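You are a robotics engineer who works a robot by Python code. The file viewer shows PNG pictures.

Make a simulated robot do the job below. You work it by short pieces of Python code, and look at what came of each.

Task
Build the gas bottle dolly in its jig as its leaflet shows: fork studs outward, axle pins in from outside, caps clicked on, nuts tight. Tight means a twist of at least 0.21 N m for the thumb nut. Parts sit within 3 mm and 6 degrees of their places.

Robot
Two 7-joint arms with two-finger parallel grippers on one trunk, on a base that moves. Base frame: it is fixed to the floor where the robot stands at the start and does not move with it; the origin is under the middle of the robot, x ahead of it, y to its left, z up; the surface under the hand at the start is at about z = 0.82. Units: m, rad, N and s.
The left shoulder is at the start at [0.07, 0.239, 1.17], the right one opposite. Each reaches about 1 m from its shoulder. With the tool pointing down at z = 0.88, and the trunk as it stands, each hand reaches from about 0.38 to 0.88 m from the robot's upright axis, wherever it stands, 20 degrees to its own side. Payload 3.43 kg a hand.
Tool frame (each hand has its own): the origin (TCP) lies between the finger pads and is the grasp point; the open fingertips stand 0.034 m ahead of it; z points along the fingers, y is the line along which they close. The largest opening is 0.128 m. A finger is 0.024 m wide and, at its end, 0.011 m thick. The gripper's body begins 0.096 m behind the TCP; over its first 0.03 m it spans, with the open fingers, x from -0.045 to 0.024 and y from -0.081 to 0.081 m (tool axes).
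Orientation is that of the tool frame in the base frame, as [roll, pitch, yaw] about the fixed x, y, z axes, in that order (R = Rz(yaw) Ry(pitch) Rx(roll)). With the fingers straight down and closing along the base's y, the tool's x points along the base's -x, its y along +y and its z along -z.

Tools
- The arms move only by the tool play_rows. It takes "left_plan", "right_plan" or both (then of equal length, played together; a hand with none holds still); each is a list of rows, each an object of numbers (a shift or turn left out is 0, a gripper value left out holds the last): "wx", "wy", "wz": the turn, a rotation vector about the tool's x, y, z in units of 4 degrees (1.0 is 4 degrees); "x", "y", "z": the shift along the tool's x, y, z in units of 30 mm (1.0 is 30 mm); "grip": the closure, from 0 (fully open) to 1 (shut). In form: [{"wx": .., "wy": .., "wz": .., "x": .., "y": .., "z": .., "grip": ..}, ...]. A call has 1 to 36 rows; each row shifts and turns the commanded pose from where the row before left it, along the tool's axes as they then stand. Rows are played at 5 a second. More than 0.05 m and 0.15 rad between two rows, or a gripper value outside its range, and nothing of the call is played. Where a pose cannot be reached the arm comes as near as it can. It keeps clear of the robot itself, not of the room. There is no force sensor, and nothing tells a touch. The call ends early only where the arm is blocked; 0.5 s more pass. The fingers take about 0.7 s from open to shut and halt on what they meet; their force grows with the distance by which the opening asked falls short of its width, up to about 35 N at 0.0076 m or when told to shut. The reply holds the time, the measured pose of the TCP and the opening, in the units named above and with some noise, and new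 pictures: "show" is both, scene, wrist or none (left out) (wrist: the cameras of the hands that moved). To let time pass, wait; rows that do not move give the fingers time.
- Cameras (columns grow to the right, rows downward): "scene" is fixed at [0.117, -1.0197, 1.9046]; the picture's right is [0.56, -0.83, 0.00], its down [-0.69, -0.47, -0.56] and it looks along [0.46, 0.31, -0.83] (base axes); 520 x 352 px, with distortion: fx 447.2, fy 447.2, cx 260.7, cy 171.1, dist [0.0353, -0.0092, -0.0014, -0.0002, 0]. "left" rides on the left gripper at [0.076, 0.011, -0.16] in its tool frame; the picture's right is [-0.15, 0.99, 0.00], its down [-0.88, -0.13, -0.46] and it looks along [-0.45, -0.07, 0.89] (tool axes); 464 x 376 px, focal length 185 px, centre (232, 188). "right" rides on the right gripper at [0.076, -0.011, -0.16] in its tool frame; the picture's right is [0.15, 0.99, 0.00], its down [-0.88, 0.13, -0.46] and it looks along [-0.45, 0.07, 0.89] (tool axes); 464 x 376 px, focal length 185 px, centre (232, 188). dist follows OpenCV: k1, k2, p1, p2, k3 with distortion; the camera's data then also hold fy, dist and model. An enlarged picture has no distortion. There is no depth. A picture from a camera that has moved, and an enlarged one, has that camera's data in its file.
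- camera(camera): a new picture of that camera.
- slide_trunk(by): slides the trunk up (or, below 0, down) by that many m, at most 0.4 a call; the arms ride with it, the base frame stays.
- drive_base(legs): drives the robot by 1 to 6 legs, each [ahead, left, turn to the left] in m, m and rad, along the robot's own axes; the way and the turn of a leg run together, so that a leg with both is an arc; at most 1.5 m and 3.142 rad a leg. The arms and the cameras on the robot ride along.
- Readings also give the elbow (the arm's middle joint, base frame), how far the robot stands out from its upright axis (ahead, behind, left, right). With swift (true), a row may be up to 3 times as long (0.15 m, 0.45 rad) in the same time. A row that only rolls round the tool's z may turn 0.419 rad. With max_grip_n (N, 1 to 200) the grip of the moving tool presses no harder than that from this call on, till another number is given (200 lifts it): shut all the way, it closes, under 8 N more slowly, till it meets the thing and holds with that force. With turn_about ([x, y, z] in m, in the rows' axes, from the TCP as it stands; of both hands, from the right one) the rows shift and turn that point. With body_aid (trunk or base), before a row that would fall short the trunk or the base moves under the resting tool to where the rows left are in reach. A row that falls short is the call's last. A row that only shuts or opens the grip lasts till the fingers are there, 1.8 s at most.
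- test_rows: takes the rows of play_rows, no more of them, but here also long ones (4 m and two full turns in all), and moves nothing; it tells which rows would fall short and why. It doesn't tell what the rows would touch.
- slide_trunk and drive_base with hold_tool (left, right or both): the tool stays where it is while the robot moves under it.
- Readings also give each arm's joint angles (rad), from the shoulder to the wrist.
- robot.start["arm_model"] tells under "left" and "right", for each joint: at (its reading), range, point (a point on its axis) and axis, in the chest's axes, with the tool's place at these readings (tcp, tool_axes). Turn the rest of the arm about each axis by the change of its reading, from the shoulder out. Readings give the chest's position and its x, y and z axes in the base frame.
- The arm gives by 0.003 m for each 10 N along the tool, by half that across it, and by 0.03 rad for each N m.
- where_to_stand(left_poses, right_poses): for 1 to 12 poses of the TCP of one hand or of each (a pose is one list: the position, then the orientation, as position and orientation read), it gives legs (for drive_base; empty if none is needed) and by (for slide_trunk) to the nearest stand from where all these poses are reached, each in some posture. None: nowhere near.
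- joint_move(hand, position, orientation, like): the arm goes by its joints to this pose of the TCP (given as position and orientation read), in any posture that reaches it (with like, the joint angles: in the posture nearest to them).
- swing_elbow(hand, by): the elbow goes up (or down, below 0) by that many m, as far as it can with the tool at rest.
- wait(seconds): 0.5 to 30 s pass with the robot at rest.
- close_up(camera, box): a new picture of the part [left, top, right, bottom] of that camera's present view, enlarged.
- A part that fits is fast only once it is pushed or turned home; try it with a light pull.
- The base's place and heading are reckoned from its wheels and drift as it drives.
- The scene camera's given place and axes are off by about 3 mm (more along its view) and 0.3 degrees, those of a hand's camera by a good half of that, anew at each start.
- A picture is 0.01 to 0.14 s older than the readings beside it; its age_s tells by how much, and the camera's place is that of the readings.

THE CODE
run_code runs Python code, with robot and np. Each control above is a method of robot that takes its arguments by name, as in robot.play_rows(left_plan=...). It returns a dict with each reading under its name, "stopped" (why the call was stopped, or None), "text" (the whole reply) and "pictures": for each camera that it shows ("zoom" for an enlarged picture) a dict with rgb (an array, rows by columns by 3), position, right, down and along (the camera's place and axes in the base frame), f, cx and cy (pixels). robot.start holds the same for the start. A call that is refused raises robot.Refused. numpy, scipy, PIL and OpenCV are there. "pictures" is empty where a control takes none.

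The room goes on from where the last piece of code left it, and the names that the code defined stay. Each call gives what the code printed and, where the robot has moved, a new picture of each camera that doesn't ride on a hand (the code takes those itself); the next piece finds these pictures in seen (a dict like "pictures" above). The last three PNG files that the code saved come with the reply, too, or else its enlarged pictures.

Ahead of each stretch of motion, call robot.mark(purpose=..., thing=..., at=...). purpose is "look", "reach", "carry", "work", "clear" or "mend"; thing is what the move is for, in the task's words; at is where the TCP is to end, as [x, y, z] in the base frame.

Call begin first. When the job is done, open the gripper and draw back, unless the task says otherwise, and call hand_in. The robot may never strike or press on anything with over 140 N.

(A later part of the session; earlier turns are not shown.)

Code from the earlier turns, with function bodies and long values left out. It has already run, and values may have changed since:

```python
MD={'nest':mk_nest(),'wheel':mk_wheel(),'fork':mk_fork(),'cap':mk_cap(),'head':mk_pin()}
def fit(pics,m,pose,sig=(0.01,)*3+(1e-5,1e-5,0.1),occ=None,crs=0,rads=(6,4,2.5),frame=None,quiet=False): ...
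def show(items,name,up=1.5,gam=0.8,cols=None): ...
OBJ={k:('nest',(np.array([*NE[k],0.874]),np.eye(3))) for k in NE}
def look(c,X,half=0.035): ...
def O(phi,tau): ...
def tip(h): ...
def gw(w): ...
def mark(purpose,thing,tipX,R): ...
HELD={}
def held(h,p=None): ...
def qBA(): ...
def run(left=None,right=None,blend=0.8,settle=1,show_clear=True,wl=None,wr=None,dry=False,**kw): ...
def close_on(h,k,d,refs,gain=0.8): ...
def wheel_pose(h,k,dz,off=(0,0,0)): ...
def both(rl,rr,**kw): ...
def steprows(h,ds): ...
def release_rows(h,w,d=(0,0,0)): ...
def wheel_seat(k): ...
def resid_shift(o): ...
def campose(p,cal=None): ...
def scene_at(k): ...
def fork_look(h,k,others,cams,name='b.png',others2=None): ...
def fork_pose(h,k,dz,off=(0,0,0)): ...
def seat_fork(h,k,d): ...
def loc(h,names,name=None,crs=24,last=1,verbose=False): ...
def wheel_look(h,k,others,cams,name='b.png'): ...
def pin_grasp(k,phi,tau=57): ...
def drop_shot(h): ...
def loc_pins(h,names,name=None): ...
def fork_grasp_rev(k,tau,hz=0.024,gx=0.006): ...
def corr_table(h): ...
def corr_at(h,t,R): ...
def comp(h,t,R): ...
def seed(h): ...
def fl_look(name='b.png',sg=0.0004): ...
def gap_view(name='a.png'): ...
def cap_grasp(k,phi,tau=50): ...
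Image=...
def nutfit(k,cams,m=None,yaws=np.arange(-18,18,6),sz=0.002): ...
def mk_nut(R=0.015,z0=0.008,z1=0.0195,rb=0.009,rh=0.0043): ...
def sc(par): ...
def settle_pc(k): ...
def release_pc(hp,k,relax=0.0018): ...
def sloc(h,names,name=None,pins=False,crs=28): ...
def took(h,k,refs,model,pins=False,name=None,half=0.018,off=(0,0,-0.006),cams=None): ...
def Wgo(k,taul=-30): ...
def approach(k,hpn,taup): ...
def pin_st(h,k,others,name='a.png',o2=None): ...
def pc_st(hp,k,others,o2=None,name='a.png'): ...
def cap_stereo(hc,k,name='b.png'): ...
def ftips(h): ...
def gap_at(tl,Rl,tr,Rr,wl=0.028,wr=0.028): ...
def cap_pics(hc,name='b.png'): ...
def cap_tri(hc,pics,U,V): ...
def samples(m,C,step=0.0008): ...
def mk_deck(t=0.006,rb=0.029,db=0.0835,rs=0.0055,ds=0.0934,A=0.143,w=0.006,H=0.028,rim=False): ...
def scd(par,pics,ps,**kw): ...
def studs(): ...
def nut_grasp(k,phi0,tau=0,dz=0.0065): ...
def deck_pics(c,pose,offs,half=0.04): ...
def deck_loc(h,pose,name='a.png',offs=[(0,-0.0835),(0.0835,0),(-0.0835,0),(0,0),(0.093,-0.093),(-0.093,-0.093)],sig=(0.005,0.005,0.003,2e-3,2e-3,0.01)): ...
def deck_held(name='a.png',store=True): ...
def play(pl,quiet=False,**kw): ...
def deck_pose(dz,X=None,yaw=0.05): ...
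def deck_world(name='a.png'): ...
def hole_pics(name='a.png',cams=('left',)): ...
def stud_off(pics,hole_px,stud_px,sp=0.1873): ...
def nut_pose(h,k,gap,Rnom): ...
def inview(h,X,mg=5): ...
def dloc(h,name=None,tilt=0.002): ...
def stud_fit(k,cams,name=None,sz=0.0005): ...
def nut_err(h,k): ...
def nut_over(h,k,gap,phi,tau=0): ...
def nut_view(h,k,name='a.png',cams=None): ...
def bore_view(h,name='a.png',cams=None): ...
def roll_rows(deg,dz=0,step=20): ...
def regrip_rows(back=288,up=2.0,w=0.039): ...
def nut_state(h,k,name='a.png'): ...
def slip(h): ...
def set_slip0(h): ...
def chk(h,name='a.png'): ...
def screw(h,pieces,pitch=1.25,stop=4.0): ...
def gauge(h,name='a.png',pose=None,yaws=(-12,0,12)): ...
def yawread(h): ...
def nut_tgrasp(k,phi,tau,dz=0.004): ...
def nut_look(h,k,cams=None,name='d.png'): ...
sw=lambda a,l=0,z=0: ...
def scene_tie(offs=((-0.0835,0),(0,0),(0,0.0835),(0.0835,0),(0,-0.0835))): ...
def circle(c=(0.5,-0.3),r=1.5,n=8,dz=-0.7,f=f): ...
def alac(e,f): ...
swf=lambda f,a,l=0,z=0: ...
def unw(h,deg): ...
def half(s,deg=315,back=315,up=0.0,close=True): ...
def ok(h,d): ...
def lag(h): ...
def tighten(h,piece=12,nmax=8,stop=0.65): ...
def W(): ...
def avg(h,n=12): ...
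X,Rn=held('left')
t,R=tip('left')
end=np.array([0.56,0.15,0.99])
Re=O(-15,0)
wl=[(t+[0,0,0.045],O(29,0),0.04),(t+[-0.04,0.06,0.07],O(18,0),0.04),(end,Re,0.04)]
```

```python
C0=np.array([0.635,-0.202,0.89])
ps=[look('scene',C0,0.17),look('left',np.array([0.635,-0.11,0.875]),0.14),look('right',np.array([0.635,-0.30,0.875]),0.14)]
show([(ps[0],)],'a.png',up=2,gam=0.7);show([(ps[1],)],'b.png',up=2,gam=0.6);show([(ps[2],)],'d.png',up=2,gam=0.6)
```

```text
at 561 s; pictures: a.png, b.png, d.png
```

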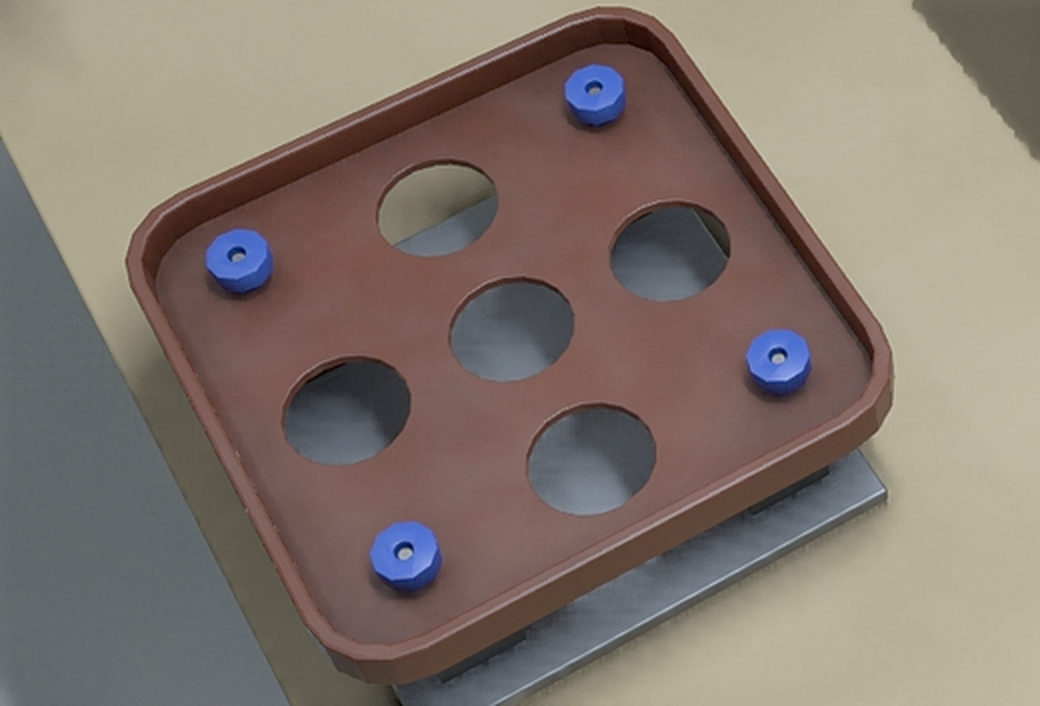

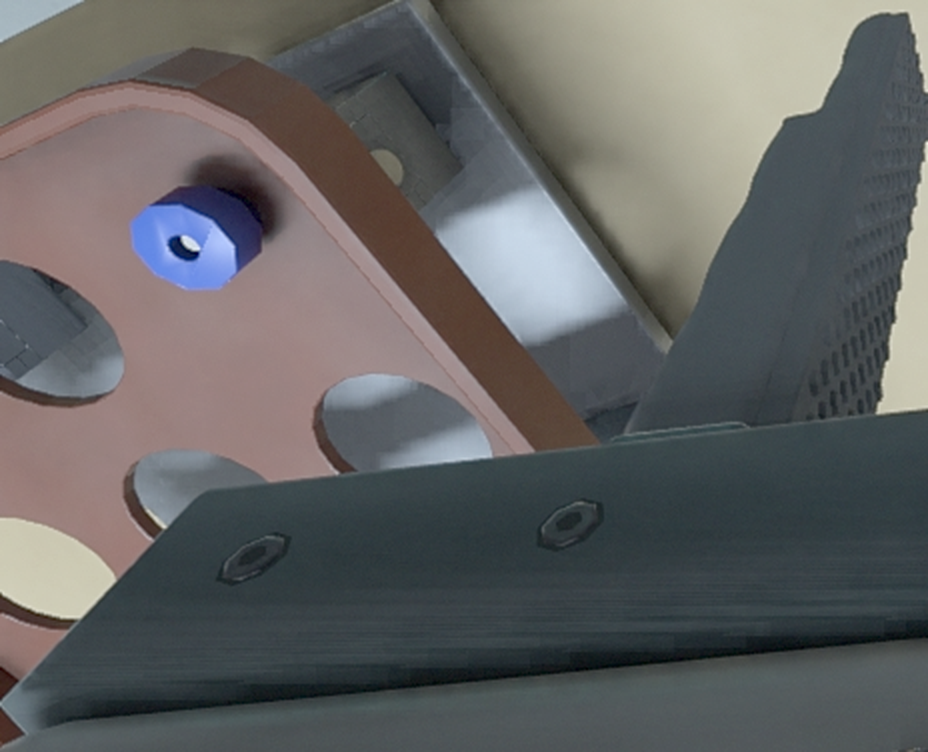

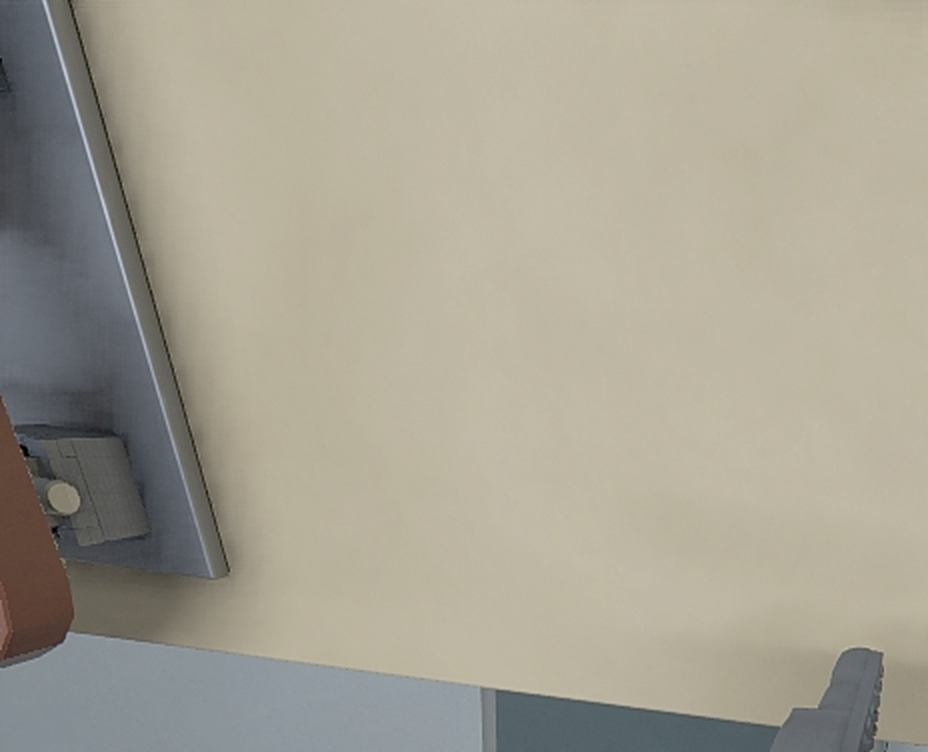

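```python
def mo(k):return (MD[OBJ[k][0]],OBJ[k][1])
it=[]
for c_,k in(('left','PFL'),('right','PFR')):
    p=look(c_,OBJ[k][1][0],0.05);it.append((p,[mo(k)]))
show(it,'a.png',up=1.4,gam=0.55)
it=[(look('scene',OBJ[k][1][0]+[0,0,0.01],0.03),[mo(k)]) for k in('NNR','NFR','NNL','NFL')]
show(it,'b.png',up=0.9,gam=0.7)
r=robot.close_up(camera='scene',box=[290,0,520,260]);Image.fromarray(r['pictures']['zoom']['rgb']).resize((r['pictures']['zoom']['rgb'].shape[1]*3,r['pictures']['zoom']['rgb'].shape[0]*3),Image.LANCZOS).save('d.png')
```

```text
at 561 s; pictures: a.png, b.png, d.png
```

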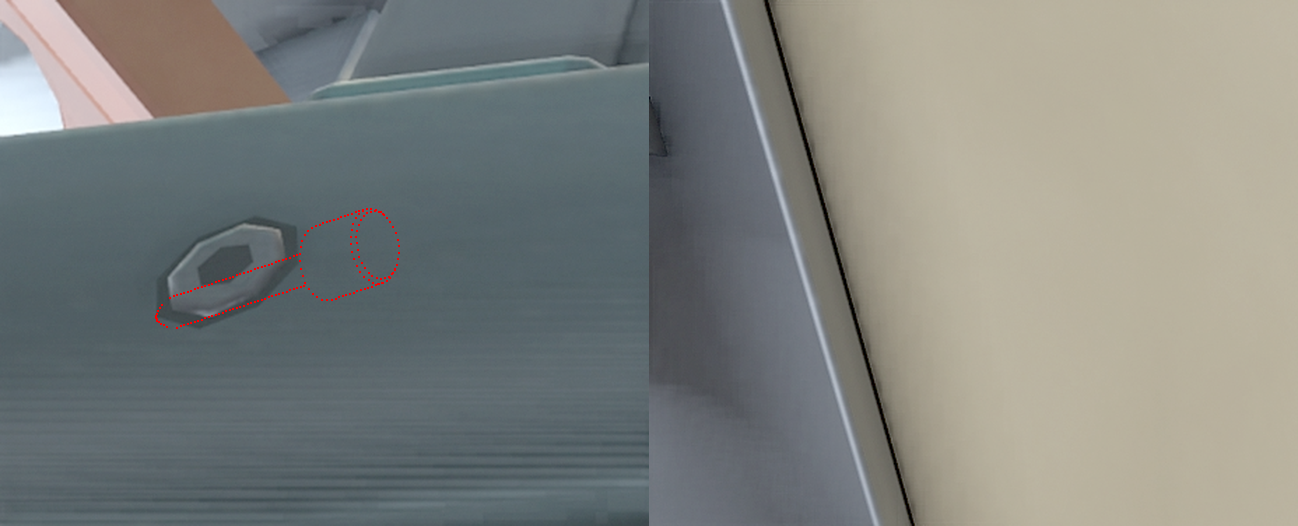

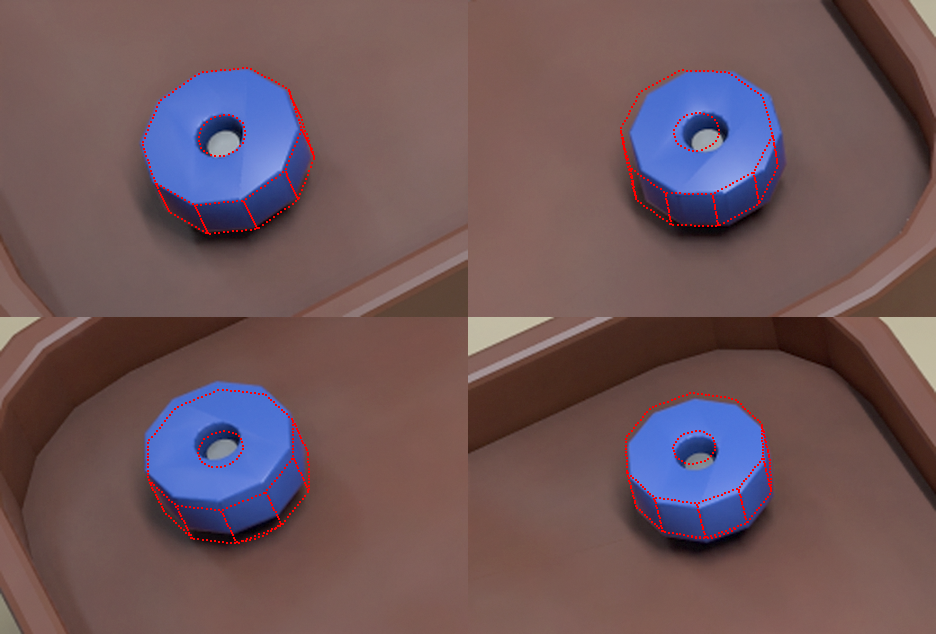

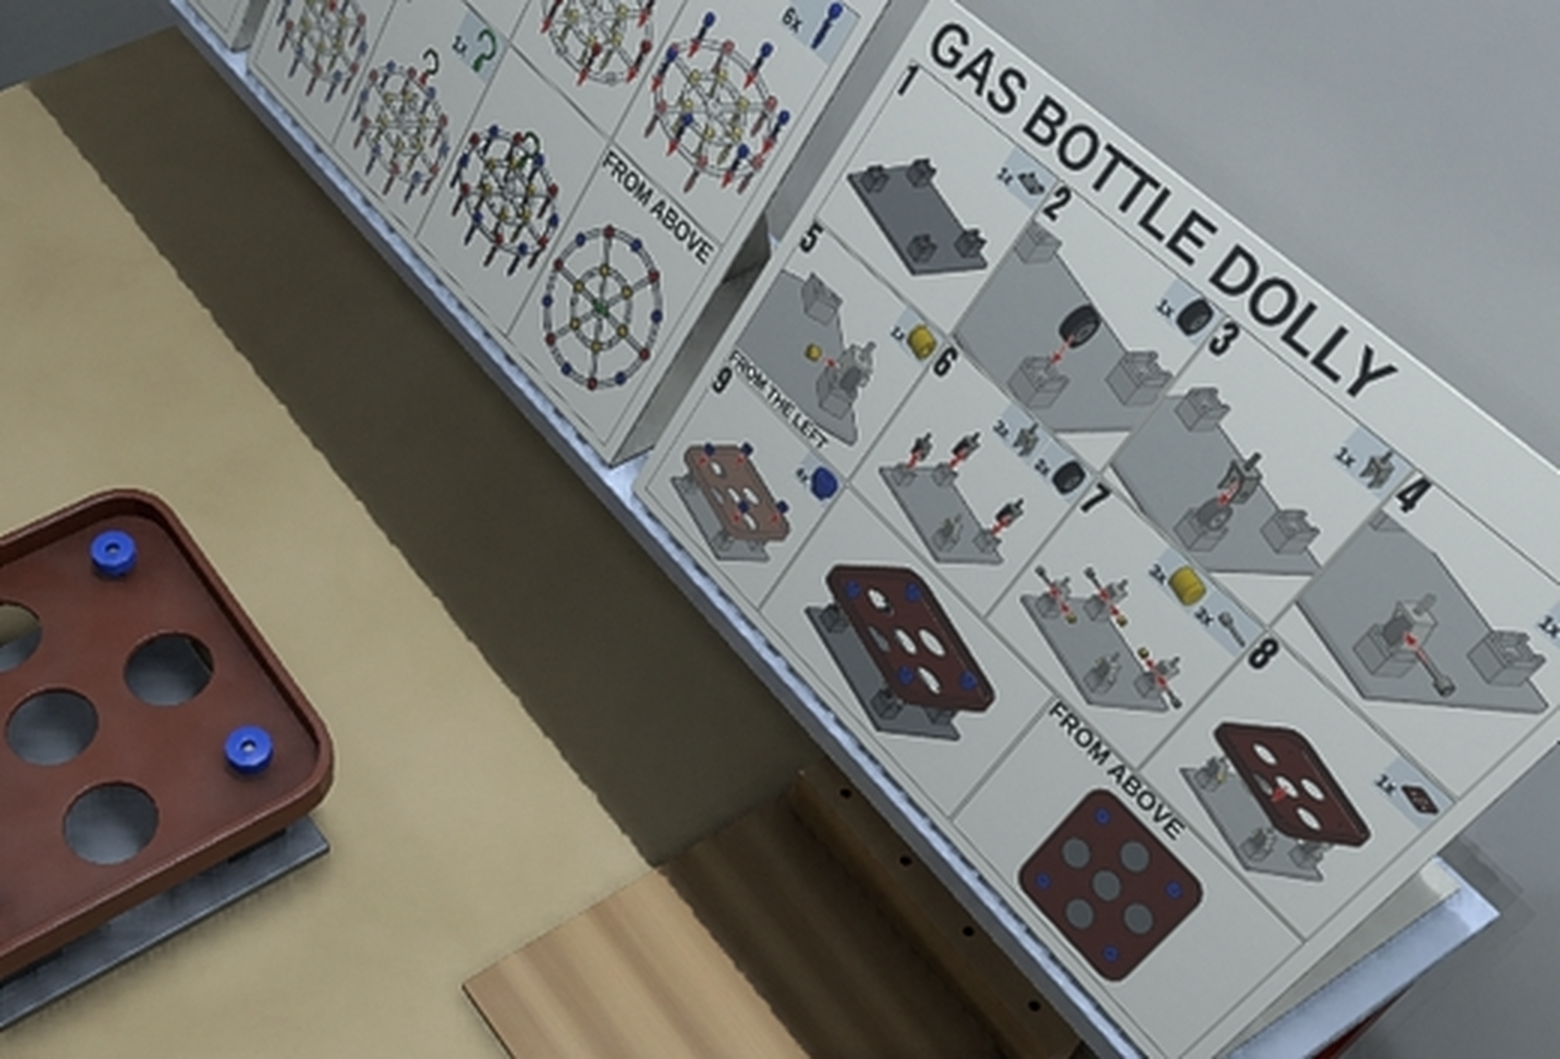

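```python
it=[]
for c_,k in(('left','PNL'),('right','PNR')):
    p=look(c_,OBJ[k][1][0],0.05);it.append((p,[mo(k)]))
show(it,'a.png',up=1.4,gam=0.55)
```

```text
at 561 s; pictures: a.png
```

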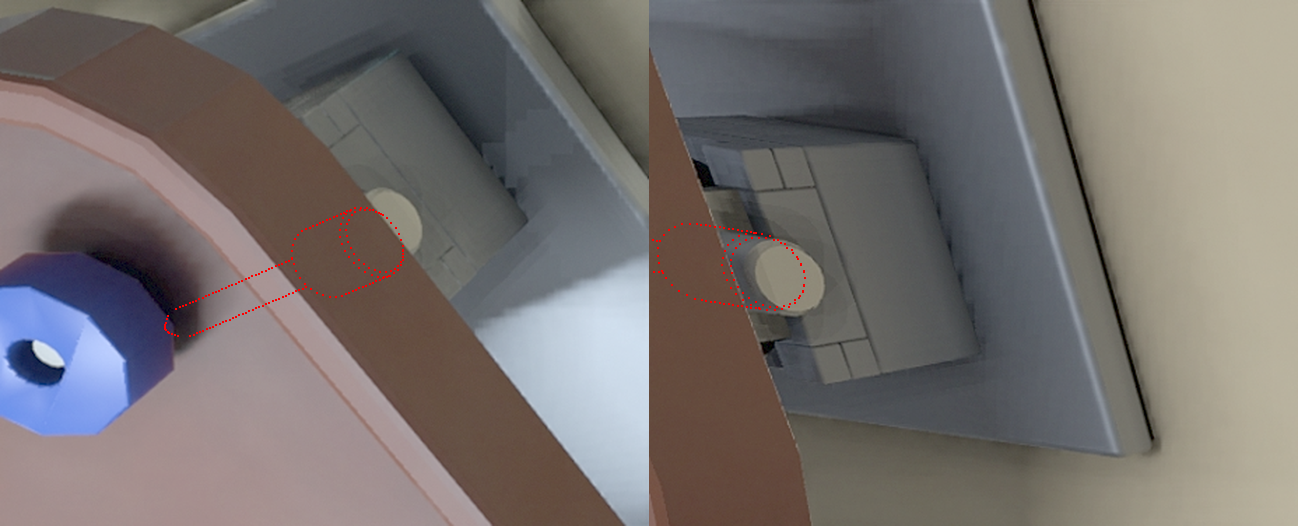

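```python
it=[];PP={}
for c_,k in(('left','NL'),('right','NR')):
    p=look(c_,OBJ['P'+k][1][0]+[0,0,-0.005],0.045);PP[k]=p;it.append((p,[mo('P'+k),mo(k),mo('F'+k)]))
show(it,'a.png',up=1.6,gam=0.55)
for k in('NL','PNL','FNL','CNL','NR','PNR','FNR','CNR'):print(k,OBJ[k][0],np.round(OBJ[k][1][0],4))
```

```text
NL nest [ 0.5543 -0.1085  0.869 ]
PNL pin [ 0.5543 -0.0954  0.8775]
FNL fork [ 0.5544 -0.1085  0.8636]
CNL hcap [ 0.5543 -0.1347  0.8775]
NR nest [ 0.5545 -0.2956  0.869 ]
PNR pin [ 0.5543 -0.3082  0.8776]
FNR fork [ 0.5542 -0.2956  0.8637]
CNR hcap [ 0.5543 -0.2694  0.8776]
at 561 s; pictures: a.png
```

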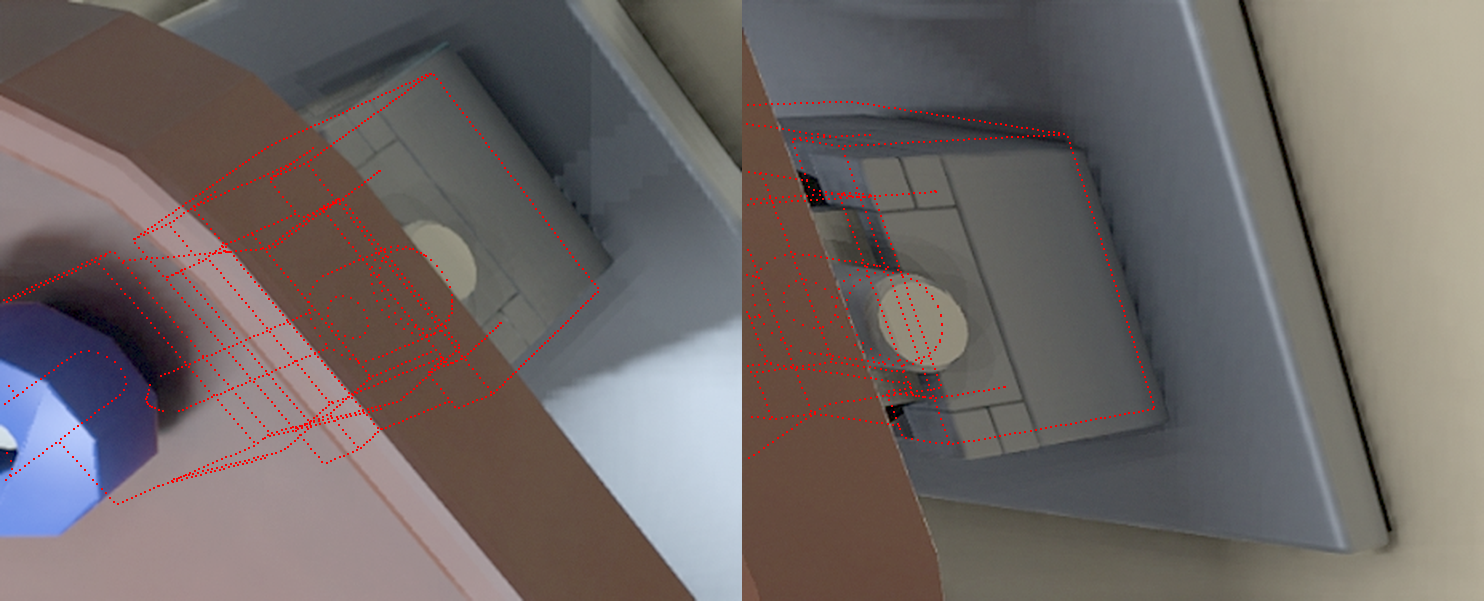

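```python
it=[]
print({k:type(v) for k,v in MD['deck'].items()} if 'deck' in MD else MD.keys())
for c_,k in(('left','NL'),('right','NR')):
    p=PP[k];oc=[mo('deck'),mo('P'+k),mo('F'+k)]
    pn_,ob=fit([p],mo(k)[0],mo(k)[1],sig=(0.004,0.004,0.002,1e-4,1e-4,1e-4),occ=oc,crs=25,rads=(8,5,3,2))
    sh=pn_[0]-mo(k)[1][0];print(k,'nest seen off',np.round(sh*1e3,2))
    dk=(mo('deck')[0],(mo('deck')[1][0]+sh,mo('deck')[1][1]))
    P0=(mo('P'+k)[1][0]+sh,mo('P'+k)[1][1])
    pp_,ob=fit([p],mo('P'+k)[0],P0,sig=(0.0007,0.003,0.0004,1e-4,1e-4,1e-4),occ=[dk],crs=8,rads=(8,5,3,2))
    print('   pin rel',np.round((pp_[0]-P0[0])*1e3,2))
    it.append((p,[(mo(k)[0],pn_),(mo('P'+k)[0],P0),(mo('F'+k)[0],(mo('F'+k)[1][0]+sh,mo('F'+k)[1][1]))],[dk]))
show(it,'a.png',up=1.6,gam=0.55)
```

```text
{'pr': <class 'list'>, 'ln': <class 'list'>, 'holes': <class 'list'>, 't': <class 'float'>, 'sp': <class 'numpy.ndarray'>}
Traceback (most recent call last):
  File "code302", line 5, in <module>
    pn_,ob=fit([p],mo(k)[0],mo(k)[1],sig=(0.004,0.004,0.002,1e-4,1e-4,1e-4),occ=oc,crs=25,rads=(8,5,3,2))
           ~~~^^^^^^^^^^^^^^^^^^^^^^^^^^^^^^^^^^^^^^^^^^^^^^^^^^^^^^^^^^^^^^^^^^^^^^^^^^^^^^^^^^^^^^^^^^^
  File "code22", line 139, in fit
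    P,U,N=visible(p,m,ps(x),o)
          ~~~~~~~^^^^^^^^^^^^^
  File "code22", line 115, in visible
    for prims,(Xo,Ro) in occ: k&=~blocked(prims,(W-Xo)@Ro,Ro.T@(C-Xo))
                                  ~~~~~~~^^^^^^^^^^^^^^^^^^^^^^^^^^^^^
  File "code22", line 47, in blocked
    n=c.eq[:,:3];num=-(P@n.T+c.eq[:,3]+1e-4);den=D@n.T
      ^^^^
AttributeError: 'str' object has no attribute 'eq'
at 561 s; pictures: none, as the robot has not moved
```

```python
it=[]
pr=lambda k,sh=0:(mo(k)[0]['pr'],(mo(k)[1][0]+sh,mo(k)[1][1]))
for c_,k in(('left','NL'),('right','NR')):
    p=PP[k];oc=[pr('deck'),pr('P'+k),pr('F'+k)]
    pn_,ob=fit([p],mo(k)[0],mo(k)[1],sig=(0.004,0.004,0.002,1e-4,1e-4,1e-4),occ=oc,crs=25,rads=(8,5,3,2))
    sh=pn_[0]-mo(k)[1][0];print(k,'nest seen off',np.round(sh*1e3,2))
    dk=pr('deck',sh)
    P0=(mo('P'+k)[1][0]+sh,mo('P'+k)[1][1])
    pp_,ob=fit([p],mo('P'+k)[0],P0,sig=(0.0007,0.003,0.0004,1e-4,1e-4,1e-4),occ=[dk],crs=8,rads=(8,5,3,2))
    print('   pin rel',np.round((pp_[0]-P0[0])*1e3,2))
    it.append((p,[(mo(k)[0],pn_),(mo('P'+k)[0],P0),(mo('F'+k)[0],(mo('F'+k)[1][0]+sh,mo('F'+k)[1][1]))],[dk]))
show(it,'a.png',up=1.6,gam=0.55)
```

```text
fit n [282] med px 0.55
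NL nest seen off [-3.56  5.65 -0.21]
  fit n [25] med px 0.78
   pin rel [0.69 0.7  0.04]
  fit n [371] med px 0.43
NR nest seen off [-1.6  -1.79  0.1 ]
  fit n [67] med px 0.42
   pin rel [ 0.92 -1.48 -0.12]
at 561 s; pictures: a.png
```

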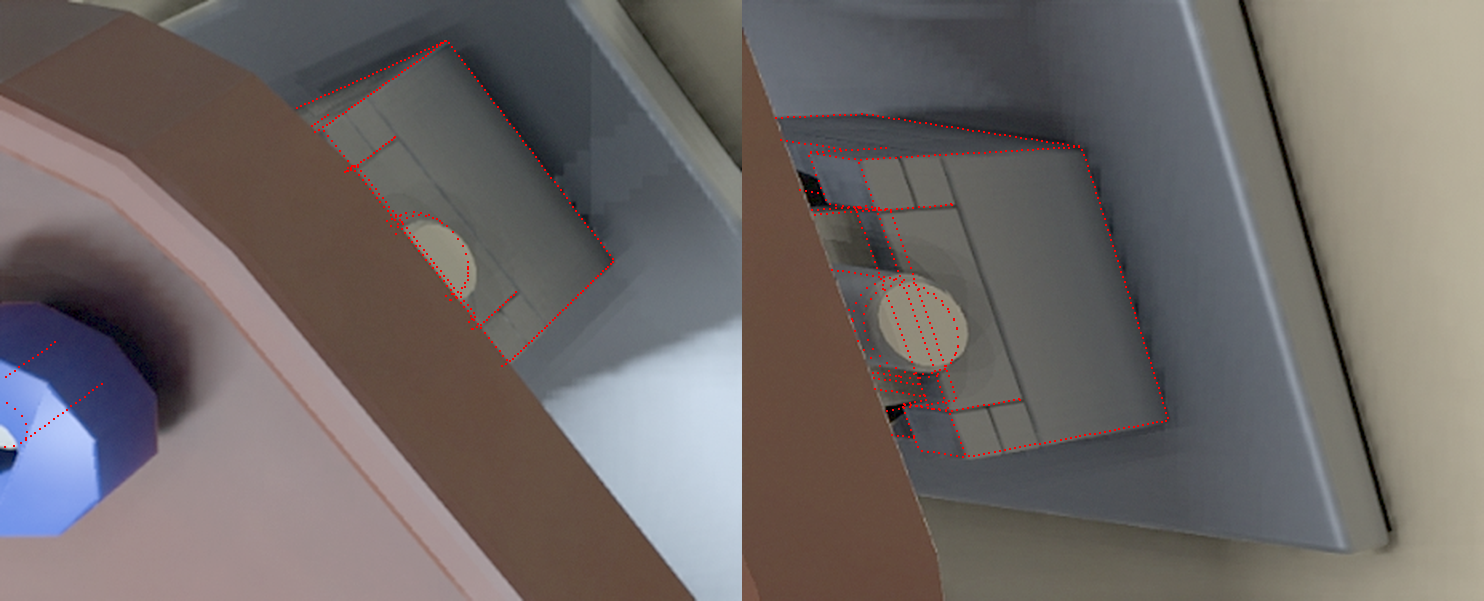

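Request:
hand_in()

```text
Handed in.
```

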